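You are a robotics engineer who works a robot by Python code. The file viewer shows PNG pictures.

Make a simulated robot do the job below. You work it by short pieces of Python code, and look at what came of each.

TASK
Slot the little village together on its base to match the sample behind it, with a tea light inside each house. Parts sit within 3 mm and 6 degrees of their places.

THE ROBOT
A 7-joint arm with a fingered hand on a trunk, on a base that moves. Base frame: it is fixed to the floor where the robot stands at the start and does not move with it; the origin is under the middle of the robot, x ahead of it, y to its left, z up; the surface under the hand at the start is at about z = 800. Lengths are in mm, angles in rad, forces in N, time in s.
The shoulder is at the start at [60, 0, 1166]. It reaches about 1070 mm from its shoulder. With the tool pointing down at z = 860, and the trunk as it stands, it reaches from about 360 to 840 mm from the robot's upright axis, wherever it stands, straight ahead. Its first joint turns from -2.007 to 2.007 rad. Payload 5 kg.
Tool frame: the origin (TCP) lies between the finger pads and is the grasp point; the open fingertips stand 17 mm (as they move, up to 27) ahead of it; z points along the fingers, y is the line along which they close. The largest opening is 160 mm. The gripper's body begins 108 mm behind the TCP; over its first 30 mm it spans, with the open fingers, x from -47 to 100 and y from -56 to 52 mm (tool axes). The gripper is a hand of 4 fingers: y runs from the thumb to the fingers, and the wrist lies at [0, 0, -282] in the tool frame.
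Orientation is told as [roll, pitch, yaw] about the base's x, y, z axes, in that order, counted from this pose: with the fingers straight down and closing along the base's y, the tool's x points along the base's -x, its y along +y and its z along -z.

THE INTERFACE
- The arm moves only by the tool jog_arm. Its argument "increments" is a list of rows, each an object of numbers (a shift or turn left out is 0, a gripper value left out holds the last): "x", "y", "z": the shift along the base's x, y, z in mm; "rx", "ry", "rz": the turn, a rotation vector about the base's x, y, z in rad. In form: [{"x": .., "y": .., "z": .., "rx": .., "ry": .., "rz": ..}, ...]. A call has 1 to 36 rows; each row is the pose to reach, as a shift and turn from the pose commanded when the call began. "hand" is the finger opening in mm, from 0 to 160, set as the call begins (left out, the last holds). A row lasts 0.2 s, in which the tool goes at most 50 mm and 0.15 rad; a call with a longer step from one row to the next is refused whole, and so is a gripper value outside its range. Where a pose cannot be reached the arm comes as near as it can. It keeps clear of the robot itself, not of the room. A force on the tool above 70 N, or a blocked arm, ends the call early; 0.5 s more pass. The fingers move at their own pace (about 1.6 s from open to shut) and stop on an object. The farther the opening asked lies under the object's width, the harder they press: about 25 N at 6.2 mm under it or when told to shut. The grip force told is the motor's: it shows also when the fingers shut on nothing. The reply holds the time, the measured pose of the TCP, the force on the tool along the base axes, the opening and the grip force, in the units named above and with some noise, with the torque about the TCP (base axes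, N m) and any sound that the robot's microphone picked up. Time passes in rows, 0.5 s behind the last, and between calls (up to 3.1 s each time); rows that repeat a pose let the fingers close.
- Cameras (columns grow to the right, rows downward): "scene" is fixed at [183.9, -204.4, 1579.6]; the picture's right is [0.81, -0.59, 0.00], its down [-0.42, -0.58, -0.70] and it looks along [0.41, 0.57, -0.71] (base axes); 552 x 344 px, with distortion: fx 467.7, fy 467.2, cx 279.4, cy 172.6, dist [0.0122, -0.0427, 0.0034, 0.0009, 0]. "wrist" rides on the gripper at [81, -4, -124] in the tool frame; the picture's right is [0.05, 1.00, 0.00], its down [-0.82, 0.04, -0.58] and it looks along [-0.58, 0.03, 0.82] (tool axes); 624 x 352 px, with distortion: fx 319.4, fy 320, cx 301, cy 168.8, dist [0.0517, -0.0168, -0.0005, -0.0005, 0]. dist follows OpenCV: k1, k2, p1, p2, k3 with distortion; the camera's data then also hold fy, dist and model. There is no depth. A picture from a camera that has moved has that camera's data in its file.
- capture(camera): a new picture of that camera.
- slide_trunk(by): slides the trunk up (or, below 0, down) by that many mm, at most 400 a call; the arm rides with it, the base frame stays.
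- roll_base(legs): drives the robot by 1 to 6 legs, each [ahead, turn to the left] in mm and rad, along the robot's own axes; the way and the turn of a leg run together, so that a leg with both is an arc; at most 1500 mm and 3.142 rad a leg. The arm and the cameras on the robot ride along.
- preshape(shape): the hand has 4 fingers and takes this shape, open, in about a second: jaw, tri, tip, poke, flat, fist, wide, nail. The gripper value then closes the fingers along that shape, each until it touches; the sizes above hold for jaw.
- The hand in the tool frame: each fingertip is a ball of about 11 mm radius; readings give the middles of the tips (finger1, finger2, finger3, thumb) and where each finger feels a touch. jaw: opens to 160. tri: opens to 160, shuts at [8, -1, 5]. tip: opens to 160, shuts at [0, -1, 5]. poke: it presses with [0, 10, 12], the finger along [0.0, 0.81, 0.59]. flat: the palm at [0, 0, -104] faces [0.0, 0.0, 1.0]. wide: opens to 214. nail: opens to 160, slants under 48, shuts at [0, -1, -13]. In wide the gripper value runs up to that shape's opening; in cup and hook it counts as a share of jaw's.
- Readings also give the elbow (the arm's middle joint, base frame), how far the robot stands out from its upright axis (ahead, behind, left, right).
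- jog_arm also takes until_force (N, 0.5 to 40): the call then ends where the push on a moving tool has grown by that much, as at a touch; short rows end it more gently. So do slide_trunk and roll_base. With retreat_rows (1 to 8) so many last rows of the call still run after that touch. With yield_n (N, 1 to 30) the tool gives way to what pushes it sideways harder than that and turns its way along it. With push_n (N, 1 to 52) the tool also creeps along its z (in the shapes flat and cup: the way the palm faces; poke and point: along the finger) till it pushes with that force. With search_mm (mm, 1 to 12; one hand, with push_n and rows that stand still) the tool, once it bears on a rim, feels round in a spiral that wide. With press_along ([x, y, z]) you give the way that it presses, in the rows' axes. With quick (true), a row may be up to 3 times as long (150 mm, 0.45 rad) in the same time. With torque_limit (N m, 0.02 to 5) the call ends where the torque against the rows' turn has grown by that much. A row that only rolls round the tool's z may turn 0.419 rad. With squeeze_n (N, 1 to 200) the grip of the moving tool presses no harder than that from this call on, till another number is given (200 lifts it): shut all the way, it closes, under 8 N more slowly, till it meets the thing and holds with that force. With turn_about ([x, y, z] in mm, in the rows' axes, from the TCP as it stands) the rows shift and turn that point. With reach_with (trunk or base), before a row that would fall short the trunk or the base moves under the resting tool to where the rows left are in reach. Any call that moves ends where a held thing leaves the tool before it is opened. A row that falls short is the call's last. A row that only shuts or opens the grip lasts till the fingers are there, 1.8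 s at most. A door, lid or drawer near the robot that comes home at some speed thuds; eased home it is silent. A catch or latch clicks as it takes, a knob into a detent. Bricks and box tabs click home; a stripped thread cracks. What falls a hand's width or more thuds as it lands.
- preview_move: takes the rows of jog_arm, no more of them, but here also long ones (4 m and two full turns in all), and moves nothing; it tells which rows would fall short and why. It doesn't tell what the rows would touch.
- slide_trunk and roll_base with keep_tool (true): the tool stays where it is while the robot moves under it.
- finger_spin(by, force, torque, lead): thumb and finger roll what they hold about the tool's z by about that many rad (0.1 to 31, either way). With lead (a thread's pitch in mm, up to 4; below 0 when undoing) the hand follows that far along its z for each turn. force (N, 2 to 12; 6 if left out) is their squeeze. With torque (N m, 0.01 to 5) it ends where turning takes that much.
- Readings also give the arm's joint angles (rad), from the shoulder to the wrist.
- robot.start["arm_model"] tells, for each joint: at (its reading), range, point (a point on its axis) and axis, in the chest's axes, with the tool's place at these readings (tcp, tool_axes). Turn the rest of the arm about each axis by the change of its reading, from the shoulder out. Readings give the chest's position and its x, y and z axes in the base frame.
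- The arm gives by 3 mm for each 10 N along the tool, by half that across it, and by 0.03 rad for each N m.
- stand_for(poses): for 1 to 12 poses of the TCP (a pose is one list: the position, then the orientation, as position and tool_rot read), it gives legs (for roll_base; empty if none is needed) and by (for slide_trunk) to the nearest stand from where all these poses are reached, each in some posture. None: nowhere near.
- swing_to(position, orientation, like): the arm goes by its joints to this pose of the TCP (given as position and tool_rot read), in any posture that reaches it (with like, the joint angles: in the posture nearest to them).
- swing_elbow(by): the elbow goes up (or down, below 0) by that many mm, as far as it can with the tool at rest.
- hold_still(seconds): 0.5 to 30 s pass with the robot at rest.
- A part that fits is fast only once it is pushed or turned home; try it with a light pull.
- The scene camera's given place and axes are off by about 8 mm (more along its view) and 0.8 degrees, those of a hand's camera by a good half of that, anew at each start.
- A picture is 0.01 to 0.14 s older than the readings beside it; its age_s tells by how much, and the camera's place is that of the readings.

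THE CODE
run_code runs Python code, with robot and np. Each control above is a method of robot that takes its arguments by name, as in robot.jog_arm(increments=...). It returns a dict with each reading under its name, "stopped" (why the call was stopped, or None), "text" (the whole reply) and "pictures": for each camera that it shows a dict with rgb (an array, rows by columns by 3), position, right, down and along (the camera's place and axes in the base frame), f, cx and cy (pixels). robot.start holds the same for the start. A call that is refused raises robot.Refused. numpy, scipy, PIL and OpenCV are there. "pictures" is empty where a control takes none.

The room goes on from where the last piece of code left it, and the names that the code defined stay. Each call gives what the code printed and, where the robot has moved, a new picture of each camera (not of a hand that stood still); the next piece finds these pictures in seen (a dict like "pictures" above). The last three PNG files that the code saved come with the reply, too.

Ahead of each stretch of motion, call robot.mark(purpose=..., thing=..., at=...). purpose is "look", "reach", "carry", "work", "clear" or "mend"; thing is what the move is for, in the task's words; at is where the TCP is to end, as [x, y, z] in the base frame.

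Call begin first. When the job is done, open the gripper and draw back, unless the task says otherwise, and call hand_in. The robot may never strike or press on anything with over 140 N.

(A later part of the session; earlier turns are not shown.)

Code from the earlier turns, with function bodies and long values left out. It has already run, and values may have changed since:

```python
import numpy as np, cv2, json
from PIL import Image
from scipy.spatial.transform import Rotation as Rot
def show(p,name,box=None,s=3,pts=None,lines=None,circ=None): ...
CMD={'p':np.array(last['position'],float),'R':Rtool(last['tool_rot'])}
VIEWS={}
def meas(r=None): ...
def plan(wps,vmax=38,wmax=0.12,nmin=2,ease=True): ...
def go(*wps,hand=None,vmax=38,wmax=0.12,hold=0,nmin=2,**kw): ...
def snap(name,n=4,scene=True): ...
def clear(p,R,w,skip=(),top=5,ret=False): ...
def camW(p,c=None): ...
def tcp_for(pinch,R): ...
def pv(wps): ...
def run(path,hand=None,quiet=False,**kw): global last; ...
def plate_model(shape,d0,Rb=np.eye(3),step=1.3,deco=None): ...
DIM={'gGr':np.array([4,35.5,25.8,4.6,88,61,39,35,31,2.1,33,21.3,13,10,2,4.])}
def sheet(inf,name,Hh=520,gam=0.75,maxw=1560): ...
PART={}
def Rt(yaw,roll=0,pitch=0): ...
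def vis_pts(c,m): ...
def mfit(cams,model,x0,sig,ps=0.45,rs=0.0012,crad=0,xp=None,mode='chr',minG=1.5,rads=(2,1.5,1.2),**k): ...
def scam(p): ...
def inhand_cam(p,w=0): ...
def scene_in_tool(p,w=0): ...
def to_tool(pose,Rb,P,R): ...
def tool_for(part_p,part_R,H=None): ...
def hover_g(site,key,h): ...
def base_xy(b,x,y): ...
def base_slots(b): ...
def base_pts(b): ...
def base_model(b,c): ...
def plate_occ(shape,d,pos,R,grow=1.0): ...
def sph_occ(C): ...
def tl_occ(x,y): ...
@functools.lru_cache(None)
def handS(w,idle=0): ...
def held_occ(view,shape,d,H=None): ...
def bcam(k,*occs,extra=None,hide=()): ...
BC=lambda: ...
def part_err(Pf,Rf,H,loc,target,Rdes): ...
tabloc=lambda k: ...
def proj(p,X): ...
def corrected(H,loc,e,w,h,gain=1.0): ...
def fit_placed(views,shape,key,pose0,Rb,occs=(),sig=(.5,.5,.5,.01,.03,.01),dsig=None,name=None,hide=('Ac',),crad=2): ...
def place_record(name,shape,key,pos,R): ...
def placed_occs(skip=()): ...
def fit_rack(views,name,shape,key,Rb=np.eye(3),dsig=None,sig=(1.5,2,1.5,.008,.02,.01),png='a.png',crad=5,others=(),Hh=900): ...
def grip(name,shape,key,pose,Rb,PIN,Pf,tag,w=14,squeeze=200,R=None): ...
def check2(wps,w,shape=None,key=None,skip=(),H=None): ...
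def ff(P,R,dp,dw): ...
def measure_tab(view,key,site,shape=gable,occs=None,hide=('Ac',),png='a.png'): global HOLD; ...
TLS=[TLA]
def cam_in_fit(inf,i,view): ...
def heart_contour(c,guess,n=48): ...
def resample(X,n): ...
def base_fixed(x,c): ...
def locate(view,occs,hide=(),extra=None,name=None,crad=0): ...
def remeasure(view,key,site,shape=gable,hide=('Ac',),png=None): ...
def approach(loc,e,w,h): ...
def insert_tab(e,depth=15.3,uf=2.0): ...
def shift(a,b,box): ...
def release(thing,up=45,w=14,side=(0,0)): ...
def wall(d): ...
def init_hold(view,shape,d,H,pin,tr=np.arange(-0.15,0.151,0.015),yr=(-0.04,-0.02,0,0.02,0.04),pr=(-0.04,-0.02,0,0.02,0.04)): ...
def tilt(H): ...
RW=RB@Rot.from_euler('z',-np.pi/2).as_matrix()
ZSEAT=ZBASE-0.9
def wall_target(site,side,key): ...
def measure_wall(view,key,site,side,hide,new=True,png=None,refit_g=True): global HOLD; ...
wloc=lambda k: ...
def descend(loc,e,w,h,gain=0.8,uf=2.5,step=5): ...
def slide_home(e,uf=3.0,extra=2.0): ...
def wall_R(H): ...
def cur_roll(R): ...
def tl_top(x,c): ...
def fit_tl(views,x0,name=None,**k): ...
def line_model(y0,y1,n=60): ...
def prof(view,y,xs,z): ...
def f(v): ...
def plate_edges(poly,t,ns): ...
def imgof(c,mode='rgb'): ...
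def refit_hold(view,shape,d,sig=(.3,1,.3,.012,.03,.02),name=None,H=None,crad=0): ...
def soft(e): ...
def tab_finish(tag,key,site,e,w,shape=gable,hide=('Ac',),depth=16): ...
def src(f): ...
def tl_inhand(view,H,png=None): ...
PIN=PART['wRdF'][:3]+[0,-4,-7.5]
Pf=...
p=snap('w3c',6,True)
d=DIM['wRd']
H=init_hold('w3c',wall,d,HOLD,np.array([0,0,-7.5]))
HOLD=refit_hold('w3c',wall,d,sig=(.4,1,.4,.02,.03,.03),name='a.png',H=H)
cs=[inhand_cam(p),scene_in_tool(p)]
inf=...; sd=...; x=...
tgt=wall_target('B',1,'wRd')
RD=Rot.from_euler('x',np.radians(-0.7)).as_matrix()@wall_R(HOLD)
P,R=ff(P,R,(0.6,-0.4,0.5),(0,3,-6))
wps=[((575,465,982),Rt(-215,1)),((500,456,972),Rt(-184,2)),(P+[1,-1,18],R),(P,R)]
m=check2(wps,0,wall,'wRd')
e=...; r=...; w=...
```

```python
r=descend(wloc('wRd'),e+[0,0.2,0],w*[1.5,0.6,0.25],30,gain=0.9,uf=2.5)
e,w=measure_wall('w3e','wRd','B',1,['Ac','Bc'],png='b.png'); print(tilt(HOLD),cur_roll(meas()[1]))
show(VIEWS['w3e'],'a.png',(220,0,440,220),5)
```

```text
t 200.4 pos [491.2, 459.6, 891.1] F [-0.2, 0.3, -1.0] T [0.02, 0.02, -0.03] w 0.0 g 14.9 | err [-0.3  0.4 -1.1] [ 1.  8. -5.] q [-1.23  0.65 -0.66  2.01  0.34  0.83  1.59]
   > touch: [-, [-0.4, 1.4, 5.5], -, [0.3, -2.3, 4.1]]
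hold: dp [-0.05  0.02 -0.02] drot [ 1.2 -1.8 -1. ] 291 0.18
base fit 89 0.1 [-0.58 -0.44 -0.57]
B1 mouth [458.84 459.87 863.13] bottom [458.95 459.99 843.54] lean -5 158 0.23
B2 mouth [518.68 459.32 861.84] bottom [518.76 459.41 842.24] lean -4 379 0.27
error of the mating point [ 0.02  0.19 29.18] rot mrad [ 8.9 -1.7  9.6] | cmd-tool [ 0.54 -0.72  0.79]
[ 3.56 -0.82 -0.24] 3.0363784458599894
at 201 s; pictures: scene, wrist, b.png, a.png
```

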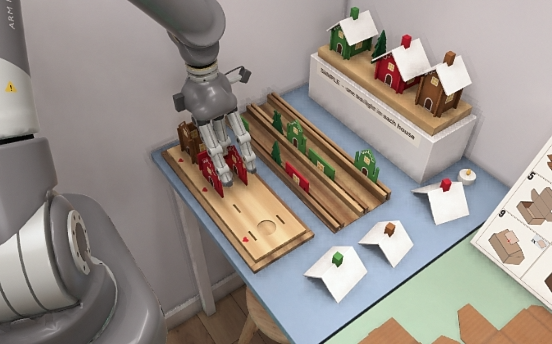

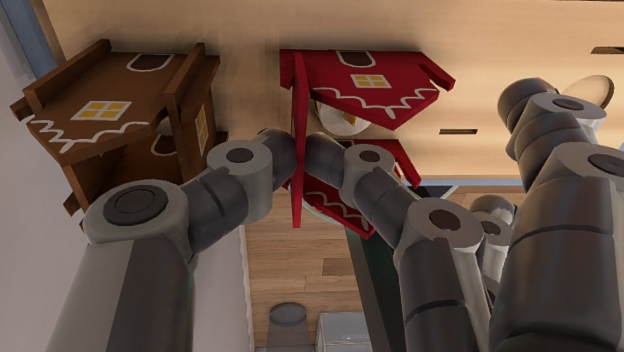

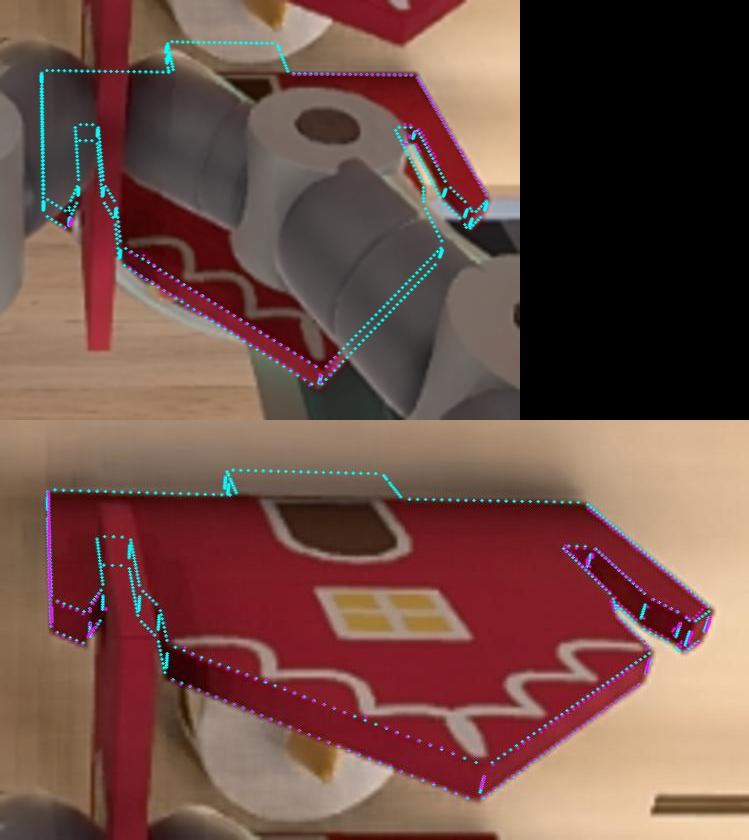

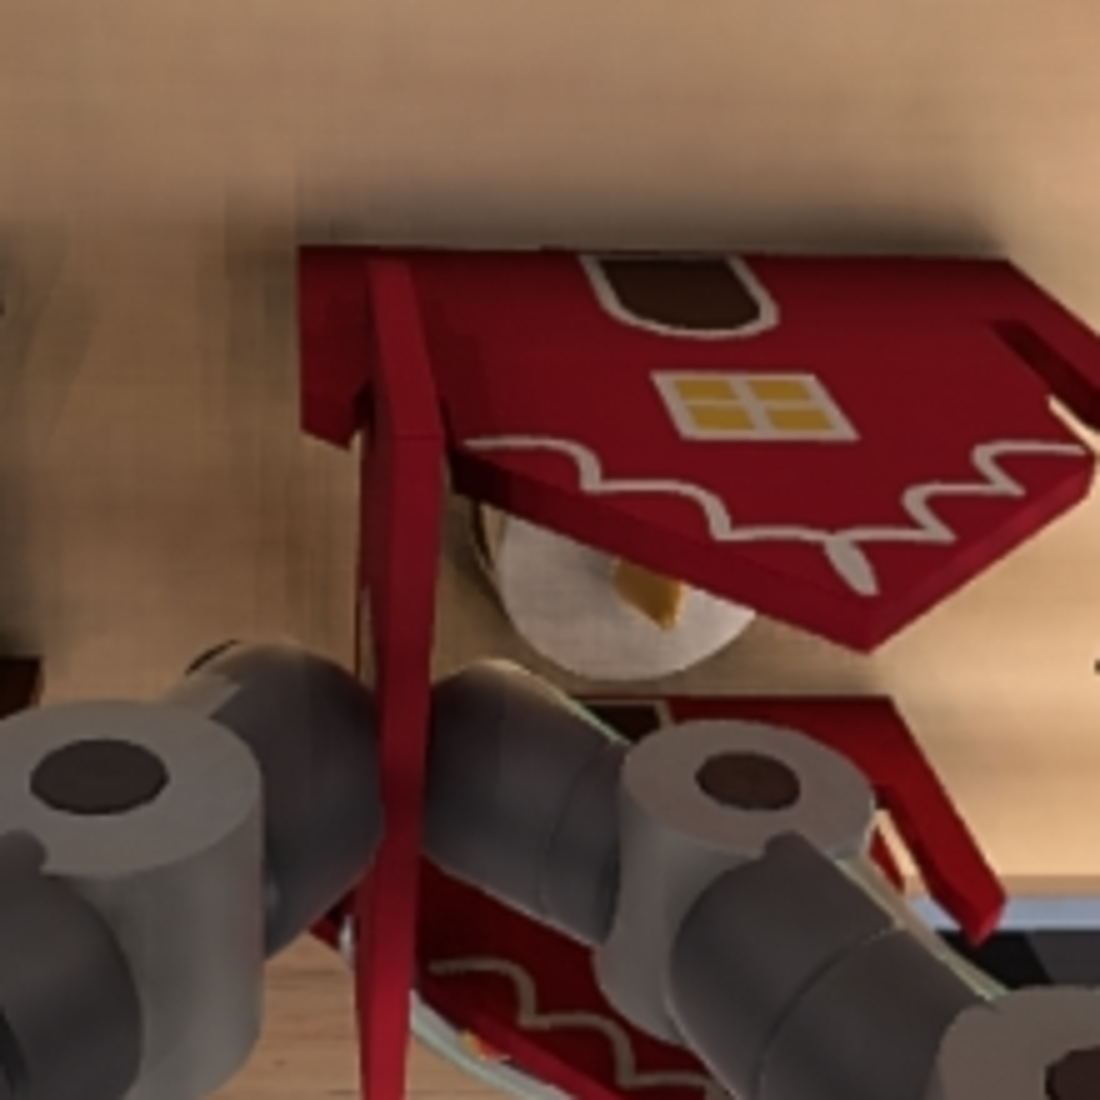

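```python
loc=[0,0,-DIM['wRd'][2]+13]; e13=e+[w[1]*13,-w[0]*13,0]
P,R=corrected(HOLD,loc,soft(e13),np.array([-np.radians(1.5),0,0.003]),10)
print(cur_roll(R),clear(P+[0,0.5,-1],R,0,top=3),clear(P+[0,0.5,-1],R,7,top=2))
P0=CMD['p'].copy(); R0c=CMD['R']; from scipy.spatial.transform import Slerp
sl=Slerp([0,1],Rot.from_matrix([R0c,R])); n=7
path=[(P0+(P-P0)*(i+1)/n,sl((i+1)/n).as_matrix()) for i in range(n)]
r=run(path,until_force=3.0)
e,w=measure_wall('w3f','wRd','B',1,['Ac','Bc']); print(tilt(HOLD),cur_roll(meas()[1]))
show(VIEWS['w3f'],'a.png',(120,0,440,260),4)
```

```text
1.608321793996595 [(5.2, 'Aw-', 'thumb'), (8.2, 'A2', 'thumb'), (9.9, 'B1', 'idleS')] [(3.3, 'Aw-', 'thumb'), (7.4, 'A2', 'thumb')]
t 202.2 pos [490.7, 459.5, 871.7] F [0.6, 0.1, -0.8] T [0.0, 0.01, 0.01] w 0.0 g 15.0 | err [-0.8  1.1 -1.3] [-1. -1. -2.] q [-1.19  0.67 -0.61  2.03  0.41  0.75  1.56]
   > touch: [-, [-0.4, 1.7, 6.5], -, [0.0, -2.4, 4.2]]
hold: dp [-0.04  0.03  0.13] drot [ 2.  -4.5  0.1] 283 0.18
base fit 67 0.16 [-1.2  -0.47 -1.27]
B1 mouth [458.32 459.74 862.84] bottom [458.6  459.95 843.25] lean -15 177 0.23
B2 mouth [518.21 459.49 861.45] bottom [518.48 459.62 841.85] lean -14 311 0.32
error of the mating point [ 1.11  0.9  10.6 ] rot mrad [38.4 -7.8  5. ] | cmd-tool [ 0.05 -1.06  0.06]
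[ 3.82 -0.71 -0.25] 1.6615568303783015
at 202 s; pictures: scene, wrist, a.png
```

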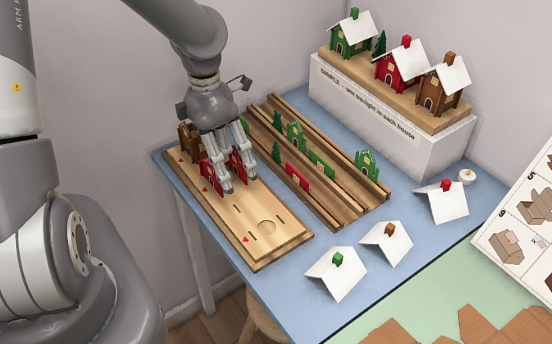

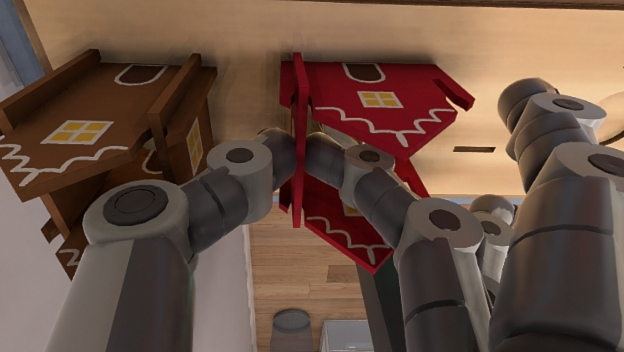

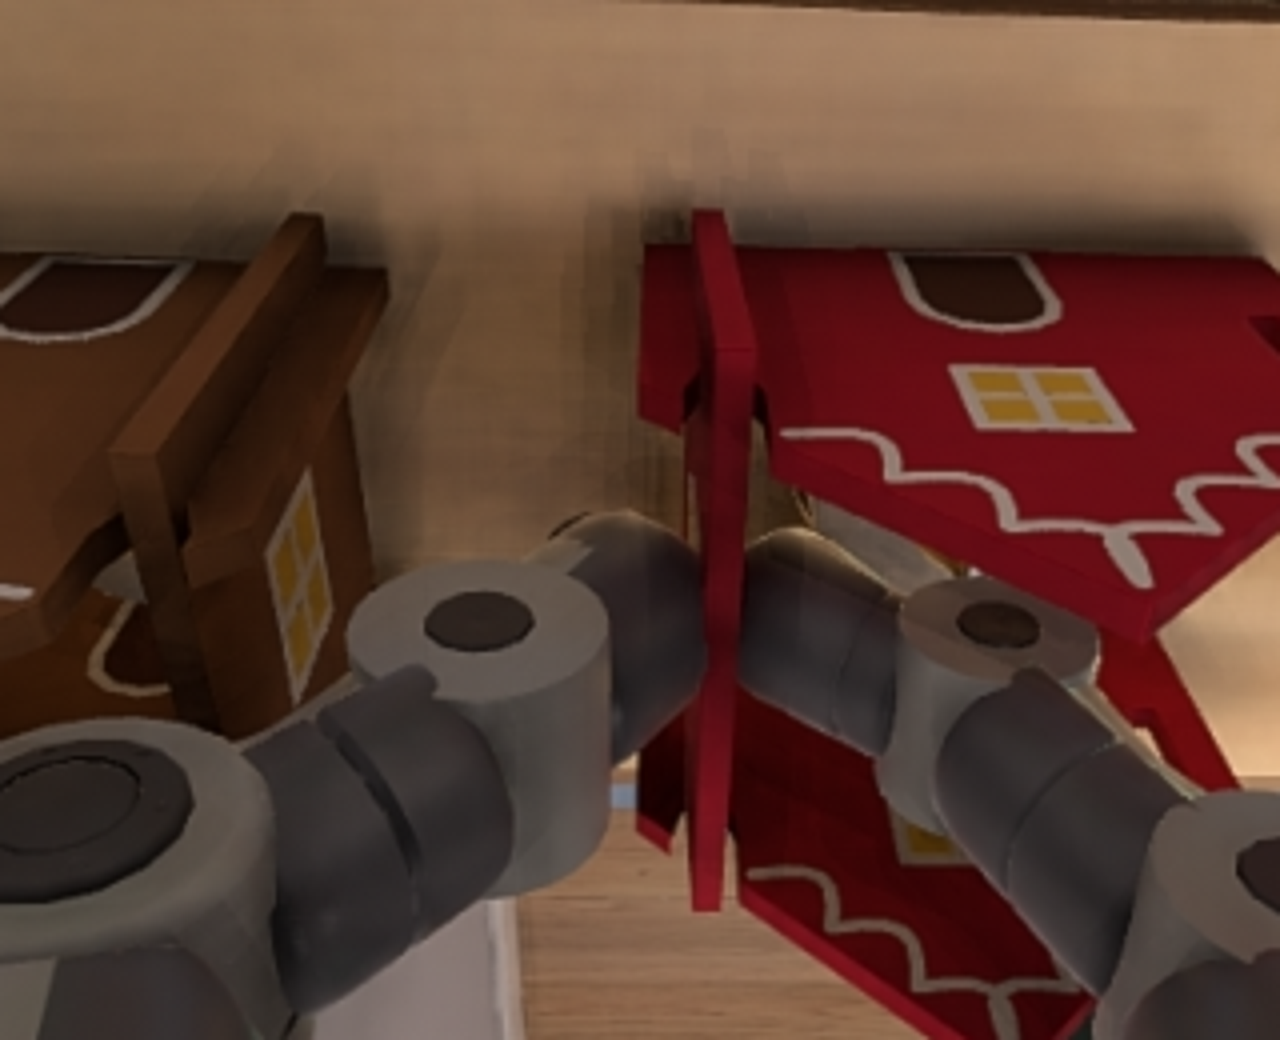

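```python
robot.mark(purpose='clear',thing='red side wall',at=(CMD['p']+[0,-8,65]).tolist())
P=CMD['p'].copy(); R=CMD['R']
r=run([(P,R)]*2+plan([(P+[0,-0.5,20],R),(P+[0,-10,62],R)],vmax=22),hand=7)
p=snap('w3g',6,True); show(p,'a.png',(180,0,460,220),5)
tgt=wall_target('B',1,'wRd')
x,sd=fit_placed(['w3g'],wall,'wRd',tgt,RW,TLS+placed_occs(),sig=(.5,.5,4,.01,.02,.01),hide=('Ac','Bc'),name='b.png')
```

```text
t 204.7 pos [490.9, 448.7, 934.8] F [0.5, -1.1, -0.5] T [-0.02, 0.0, -0.02] w 7.8 g 0.0 | err [-0.6  0.3 -0.2] [ 0. -0. -2.] q [-1.26  0.55 -0.71  2.05  0.26  0.87  1.59]
placed d [-0.34 -0.83 -3.6 ] rot [ 0.1  4.2 -1.4] sd [0.4  0.14 1.69] [9.8 2.5 1.4] 227 0.15
at 205 s; pictures: scene, wrist, a.png, b.png
```

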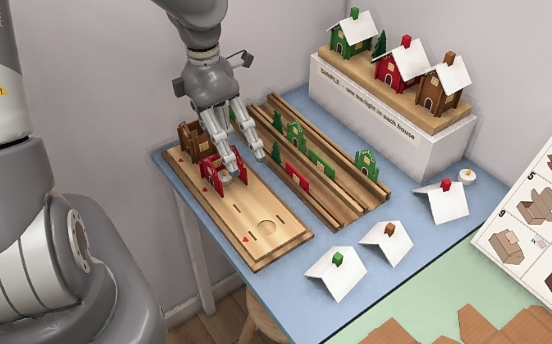

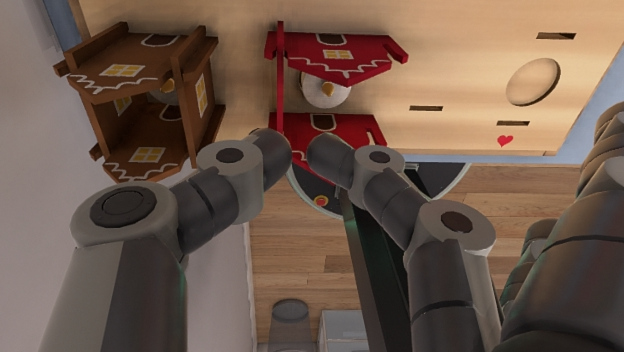

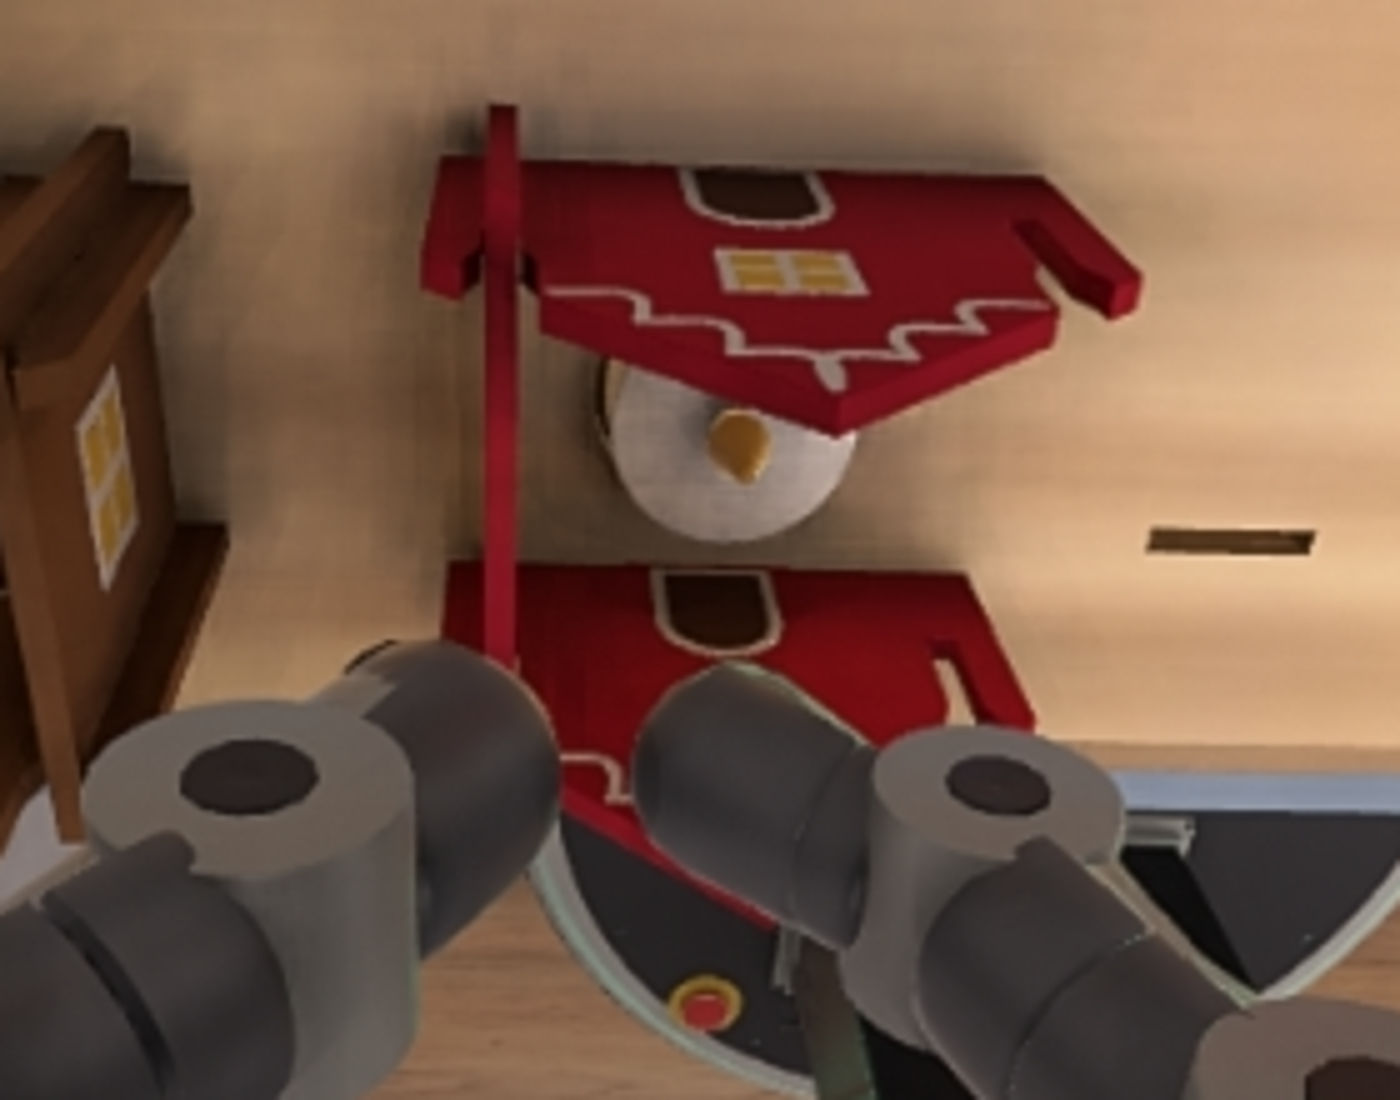

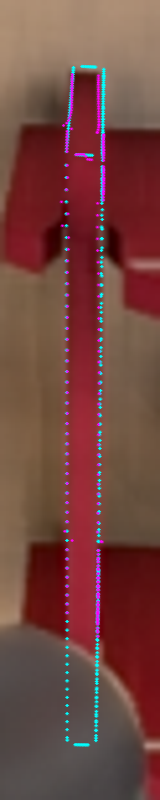

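```python
place_record('Bw+',wall,'wRd',[488.9,459.6,ZSEAT+45.3],RW)
R=Rt(-270,3); PIN=PART['wRdN'][:3]+[0,0,-8]
wps=[((530,410,950),Rt(-205,3)),((600,340,930),Rt(-262,3)),(tcp_for(PIN+[0,0,48],R),R),(tcp_for(PIN+[0,0,32],R),R)]
m=check2(wps,12); pv(wps+[(tcp_for(PIN,R),R)])
if m>5:
    robot.mark(purpose='reach',thing='red side wall',at=tcp_for(PIN,R).tolist())
    r=go(*wps,hand=12)
    p=snap('w4h',6,True)
    x,Pf,Rf=fit_rack(['w4h','v7'],'wRdN',wall,'wRd',sig=(1,2,.7,.004,.01,.005),Hh=600); print(CMD['p']-Pf,1e3*Rot.from_matrix(Rf@CMD['R'].T).as_rotvec())
```

```text
clear: [('B2', (15.7, 'idleS', [614, 331, 879])), ('wRdN', (16.6, 'tipT', [614, 331, 879])), ('B1', (27.3, 'tipF', [494, 446, 936])), ('rail1', (33.4, 'tipT', [614, 331, 879])), ('wGrM', (36.6, 'tipT', [614, 331, 879]))]
every row is in reach
fingertips at the last pose, as now bent (base frame): [[490.0, 302.0, 868.0], [599.0, 331.0, 841.0], [490.0, 362.0, 868.0], [628.0, 331.0, 842.0]]
t 208.4 pos [614.1, 331.2, 877.7] F [-0.6, 0.1, 0.2] T [-0.03, 0.0, 0.04] w 12.4 g 0.1 | err [-0.1 -0.1 -1.5] [ 6.  4. -2.] q [-1.02  0.93 -0.95  1.84  0.64  1.14  2.44]
wRdN [614.34 331.5  850.72] rot [ 1. -5. -0.] sd [0.36 0.38 0.39] 338 0.12 nuis [[-0.0, -0.4, 0.3], [0.1, 0.4, -0.1]]
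[-0.05 -0.98  1.79] [ 6.25  3.69 -1.46]
at 208 s; pictures: scene, wrist, a.png
```

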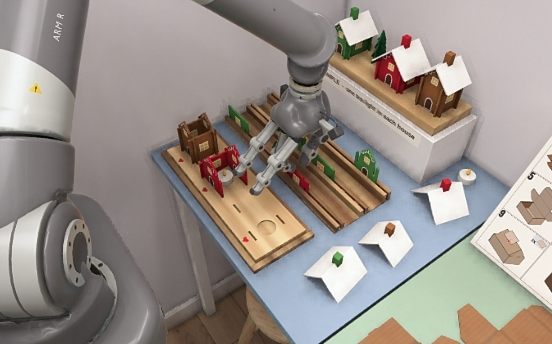

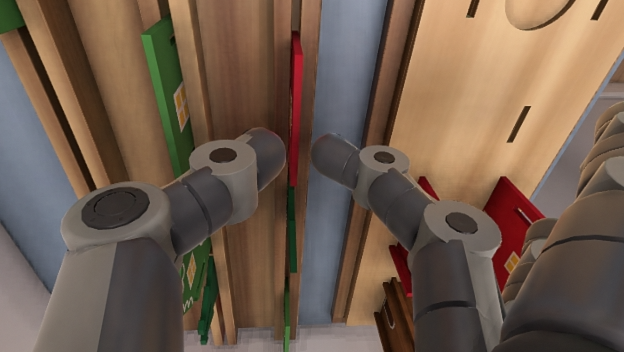

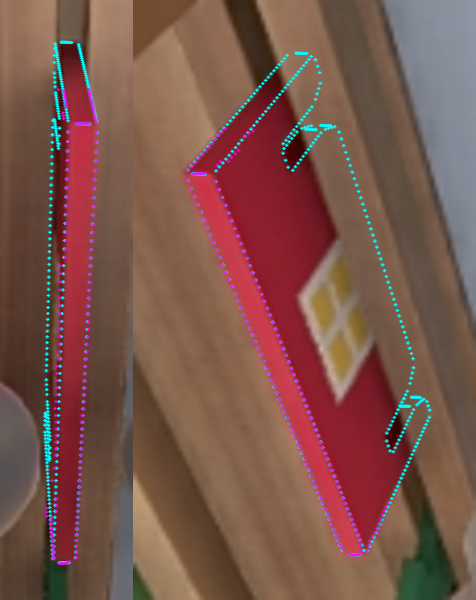

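```python
HOLD=grip('wRdN',wall,'wRd',x[:6],np.eye(3),x[:3]+[0.2,0,-7.5],Pf,'w4',w=12,squeeze=15)
robot.mark(purpose='carry',thing='red side wall',at=[489,393,863])
P=CMD['p'].copy()
wps=[(P+[0,0,28],None),(P+[-4,-2,52],None),(P+[-45,-3,78],Rt(-245,4))]
check2(wps,0,wall,'wRd',skip=('rail1',))
r=go(*wps,vmax=22); print(r['fingertips'])
p=snap('w4c',6,True); d=DIM['wRd']
H=init_hold('w4c',wall,d,HOLD,np.array([0,0,-7.5]))
HOLD=refit_hold('w4c',wall,d,sig=(.4,1,.4,.02,.03,.03),name='a.png',H=H); print(HOLD['p'],tilt(HOLD))
```

```text
pinch point in tool [-0.71 -0.91  4.6 ] 163 0.27
t 211.5 pos [614.2, 329.5, 847.9] F [-0.3, 0.2, 0.3] T [-0.01, 0.01, -0.03] w 0.5 g 15.0 | err [-0.6 -1.  -0.6] [6. 1. 1.] q [-0.99  0.98 -0.91  1.84  0.71  1.09  2.43]
   > mean force: [-0.29, -0.14, -0.05]
   > touch: [-, [-0.2, 0.8, 6.1], -, [-0.4, -3.0, 4.4]]
[[30.2, 102.0, 2.1], [-0.2, 8.9, 6.9], [-30.2, 100.8, 2.2], [0.1, -11.9, 3.2]]
clear: [('part:rail1', (-11.7, [615, 331, 852])), ('part:rackfloor', (4.7, [615, 331, 852])), ('part:table', (9.2, [615, 331, 852])), ('B2', (12.6, 'idleS', [615, 331, 852])), ('part:tree2', (17.2, [615, 331, 852]))]
t 213.6 pos [569.2, 329.6, 925.9] F [0.8, 0.3, 0.1] T [0.02, 0.02, -0.02] w 0.4 g 15.1 | err [-0.6  2.1 -0.6] [  3.  -0. -11.] q [-1.1   0.74 -0.95  1.97  0.46  1.08  2.17]
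   > touch: [-, [-0.2, 0.6, 4.6], -, [-0.8, -3.3, 3.6]]
[[30.5, 95.0, 3.5], [-0.2, 8.9, 6.9], [-29.7, 94.4, 4.4], [0.1, -11.9, 3.2]]
init 0.587 [-1. -1.] [-0.01  0.    0.  ]
hold: dp [-0.03  0.44  0.19] drot [-1.7 -4.6  1.8] 265 0.25
[-0.44 -0.16 -2.39] [ 4.79 -0.48  0.02]
at 214 s; pictures: scene, wrist, a.png
```

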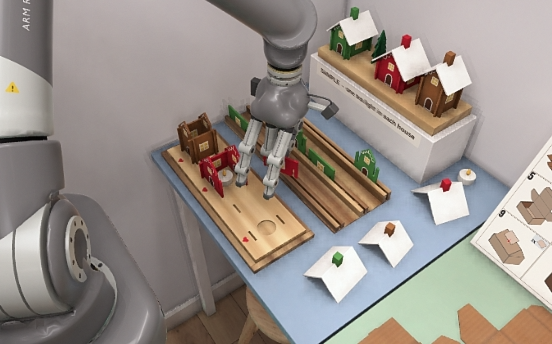

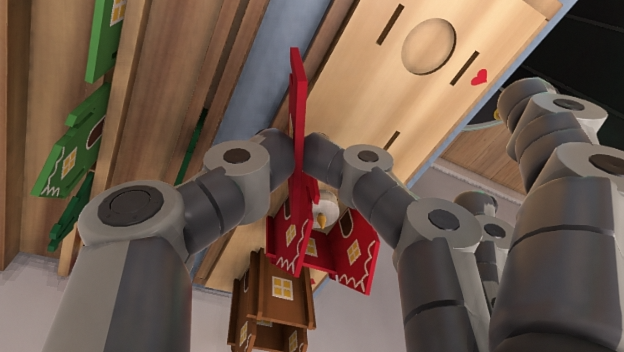

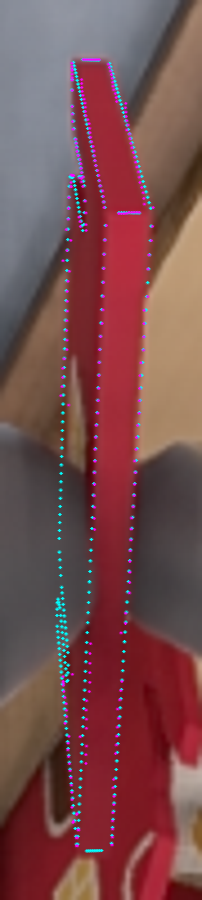

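```python
tgt=wall_target('B',-1,'wRd'); RD=wall_R(HOLD)
P,R=tool_for(tgt+[-0.5,-1.0,874-ZSEAT],RD); print(P,cur_roll(R))
P,R=ff(P,R,(0.3,-0.6,0.3),(0,4,-6))
wps=[((510,352,930),Rt(-195,4.5)),(P+[1,-10,9],R),(P,R)]
m=check2(wps,0,wall,'wRd'); pv(wps)
if m>2.5:
    r=go(*wps,vmax=24)
    e,w=measure_wall('w4d','wRd','B',-1,['Ac','Bc'],png='a.png'); print(tilt(HOLD)); show(VIEWS['w4d'],'b.png',(140,0,400,220),5)
```

```text
[489.38 392.1  916.93] 4.793376589405999
clear: [('part:B1', (3.6, [490, 392, 917])), ('part:B2', (3.7, [490, 392, 917])), ('B1', (21.2, 'tipT', [490, 392, 917])), ('B2', (21.7, 'tipT', [490, 392, 917])), ('part:tlB', (39.7, [490, 392, 917]))]
every row is in reach
fingertips at the last pose, as now bent (base frame): [[519.0, 297.0, 920.0], [489.0, 382.0, 911.0], [459.0, 297.0, 921.0], [489.0, 403.0, 913.0]]
t 216.7 pos [488.6, 392.3, 915.8] F [0.2, -0.9, -0.2] T [0.0, 0.0, -0.01] w 0.4 g 15.7 | err [-1.1  0.8 -1.4] [ 2. -2. -8.] q [-1.21  0.54 -0.72  2.13  0.24  0.8   1.56]
   > touch: [-, [0.4, 1.7, 5.4], -, [0.2, -3.1, 4.1]]
hold: dp [-0.14  0.07 -0.08] drot [-5.2  0.3  2.1] 268 0.21
base fit 228 0.08 [-0.92 -0.63 -0.68]
B1 mouth [458.16 392.69 862.48] bottom [458.41 392.79 842.89] lean -12 81 0.16
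B2 mouth [518.86 393.13 861.01] bottom [519.01 393.19 841.41] lean -8 296 0.27
error of the mating point [ 0.28 -0.09 52.35] rot mrad [ -0.3 -11.4  -4.8] | cmd-tool [ 0.73 -1.07  0.73]
[ 4.77 -0.78 -0.1 ]
at 217 s; pictures: scene, wrist, a.png, b.png
```

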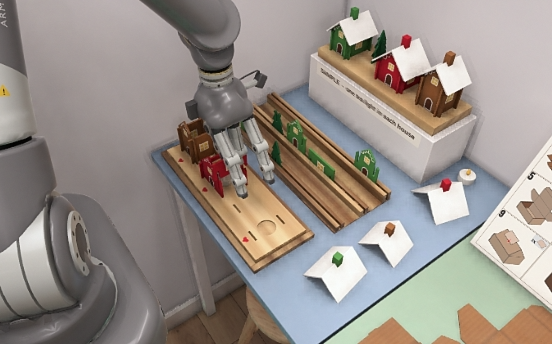

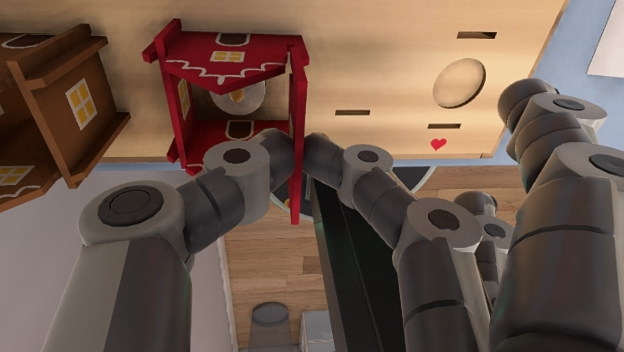

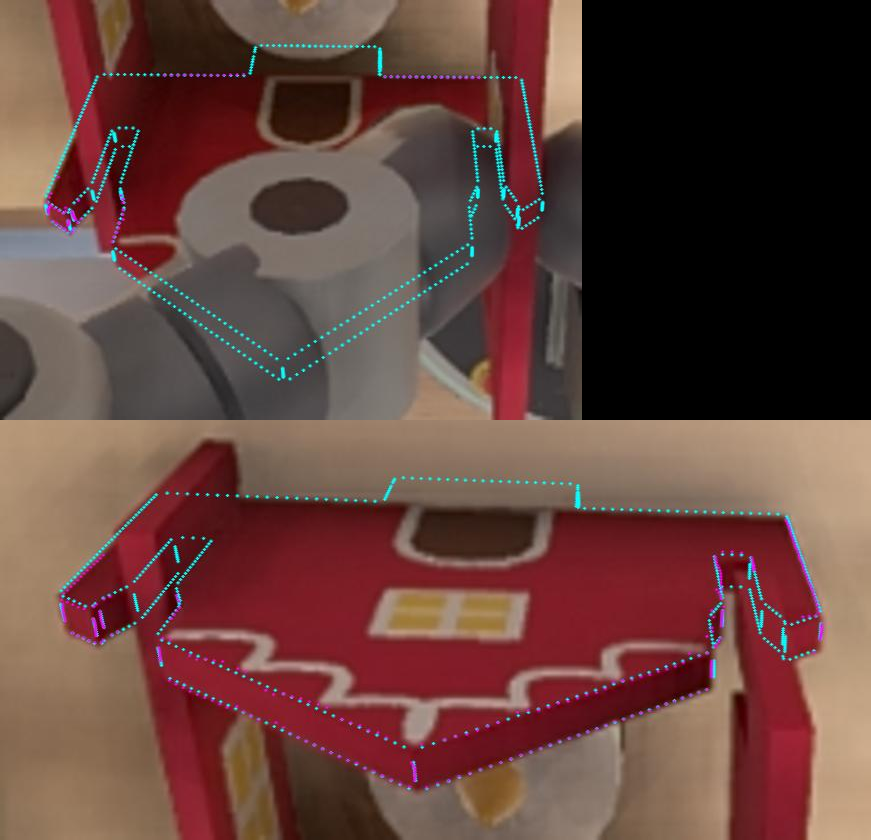

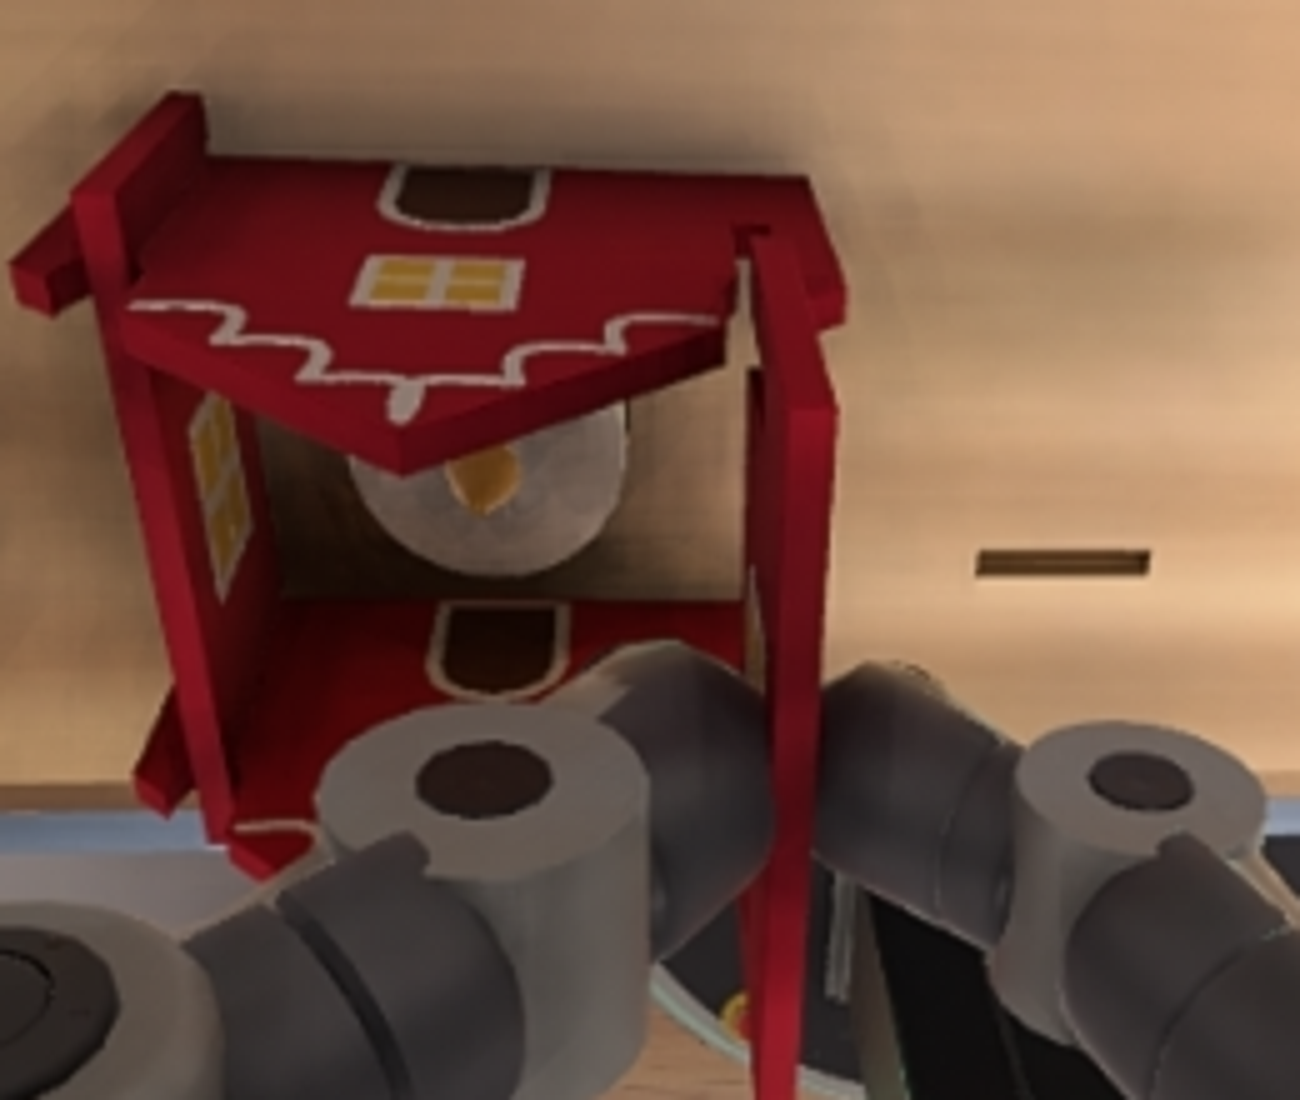

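```python
r=descend(wloc('wRd'),e,w*[0,0.5,0.4],27,gain=0.6,uf=2.5)
e,w=measure_wall('w4e','wRd','B',-1,['Ac','Bc']); print(tilt(HOLD))
if not r['stopped'] and abs(e[0])<1.3 and abs(e[1])<0.9:
    left=slide_home(e)
    e,w=measure_wall('w4f','wRd','B',-1,['Ac','Bc']); show(VIEWS['w4f'],'a.png',(100,0,420,260),4)
```

```text
t 218.4 pos [489.6, 392.8, 890.8] F [0.1, 0.2, 0.3] T [0.0, -0.02, -0.04] w 0.4 g 15.2 | err [-0.2  1.2 -1.1] [ 6.  3. -3.] q [-1.16  0.59 -0.67  2.13  0.31  0.74  1.52]
   > touch: [-, [-0.3, 0.9, 5.7], -, [0.6, -2.7, 4.0]]
hold: dp [-0.    0.01 -0.02] drot [0.3 0.7 0.1] 275 0.15
base fit 212 0.11 [-0.71 -0.53 -0.31]
B1 mouth [458.43 393.49 862.73] bottom [458.63 393.55 843.13] lean -10 40 0.11
B2 mouth [519.02 393.82 861.48] bottom [519.09 393.87 841.88] lean -3 271 0.18
error of the mating point [-0.01 -0.41 26.91] rot mrad [ 3.6 -2.   4.1] | cmd-tool [ 0.51 -1.28  0.84]
[ 4.73 -0.76 -0.1 ]
t 221.4 pos [489.7, 392.0, 865.7] F [-0.6, 0.2, 1.3] T [0.01, -0.02, -0.01] w 0.4 g 15.3 | err [-0.1  0.2  0. ] [ 6.  1. -3.] q [-1.12  0.64 -0.62  2.13  0.38  0.69  1.5 ]
   > touch: [-, [0.1, 1.7, 5.0], -, [-0.3, -2.4, 3.5]]
   > stopped in row 12: the force on the tool changed by as much as was asked; the commanded pose now lies on the row's line, as far along as the tool got
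left above seat 0.74
hold: dp [0.   0.11 0.05] drot [-1.7 -9.2  0.8] 229 0.18
base fit 157 0.11 [-0.84 -0.83  0.45]
B1 mouth [458.77 393.45 862.41] bottom [458.85 393.53 842.81] lean -4 147 0.23
B2 mouth [519.4  393.57 861.79] bottom [519.51 393.56 842.19] lean -6 245 0.29
error of the mating point [0.55 0.03 0.9 ] rot mrad [14.2 -4.6  9.3] | cmd-tool [-0.27 -0.99  0.64]
at 221 s; pictures: scene, wrist, a.png
```

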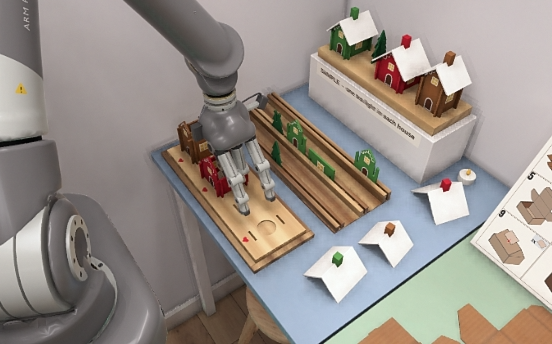

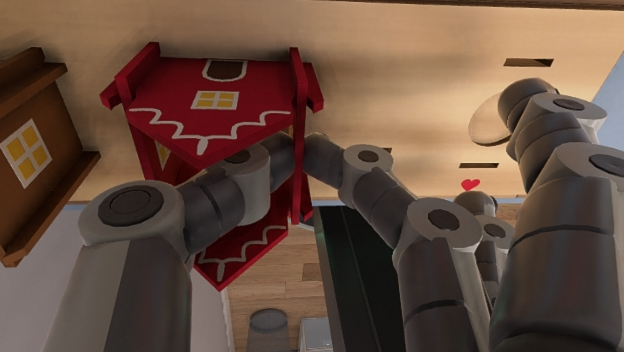

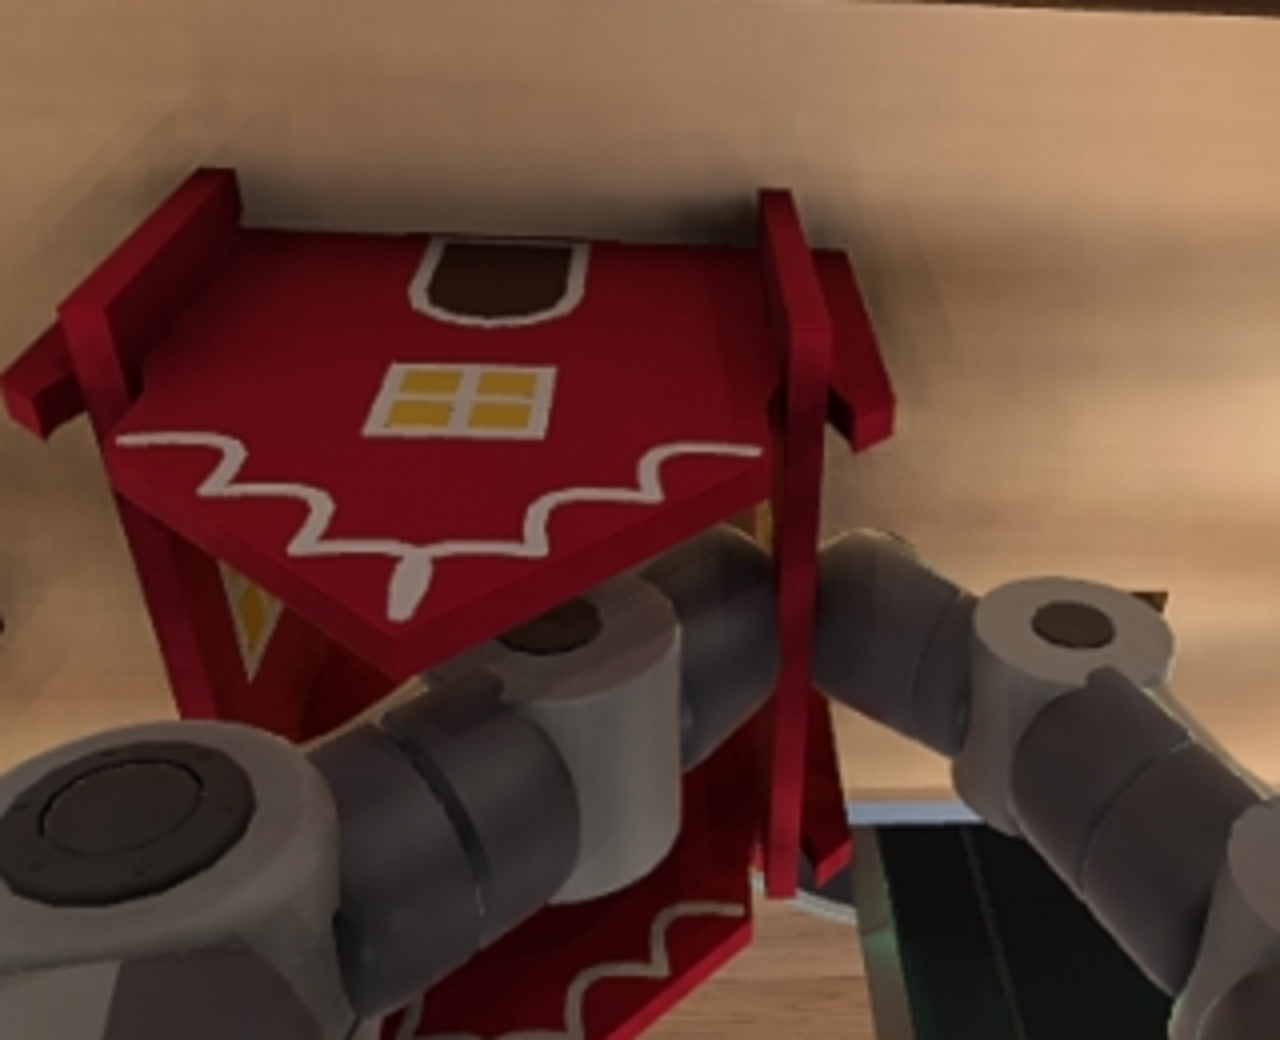

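```python
place_record('Bw-',wall,'wRd',[489.2,393.5,ZSEAT+45.5],RW)
r=release('red side wall',68,8)
p=snap('w4g',6,True)
def crop3(view,X,rad,s=8,gam=0.6,cam=None):
    c=cam or camW(VIEWS[view]); uv=proj(c,[X])[0]; dist=(np.array(X)-c['position'])@c['along']; r_=rad*c['f']/max(dist,1)
    if dist<20 or not(0<uv[0]<c['rgb'].shape[1] and 0<uv[1]<c['rgb'].shape[0]): return None
    c2=dict(c); c2['rgb']=(255*(np.clip(c['rgbf'],0,255)/255)**gam).astype(np.uint8)
    im=show(c2,None,(uv[0]-r_,uv[1]-r_,uv[0]+r_,uv[1]+r_),s); im=cv2.resize(im,(260,260),interpolation=cv2.INTER_AREA); cv2.putText(im,view,(3,15),0,0.5,(255,255,0),1); return im
def gallery(X,rad,name,views=None,n=6):
    ims=[i for i in (crop3(v,X,rad) for v in (views or VIEWS) if VIEWS[v].get('rd') and v not in('scene','w0','w1')) if i is not None]
    while len(ims)%n: ims.append(np.zeros_like(ims[0]))
    Image.fromarray(np.vstack([np.hstack(ims[i:i+n]) for i in range(0,len(ims),n)])).save(name)
sel=['v1','v2','v5','v6','v7','v8','v9','v10','v11','v12','g1h','g1a','g1c','g1d','g2h','g2a','g2c','g2d','g2j','w1h','w1a','w1c','w2h','w2c','g3h','g3a','g3c','g3d','g3f','g3g','t2h','t2a','t2c','t2g','g4d','g4g','w3h','w3c','w4h','w4c']
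gallery([679,495,850],50,'a.png',sel); gallery([613,412,850],50,'b.png',sel)
```

```text
t 224.0 pos [489.5, 391.2, 931.5] F [0.1, 0.2, -1.3] T [-0.02, 0.01, 0.03] w 8.2 g 0.1 | err [-0.3 -0.6 -2.2] [ 1.  4. -1.] q [-1.22  0.51 -0.74  2.12  0.2   0.85  1.56]
at 224 s; pictures: scene, wrist, a.png, b.png
```

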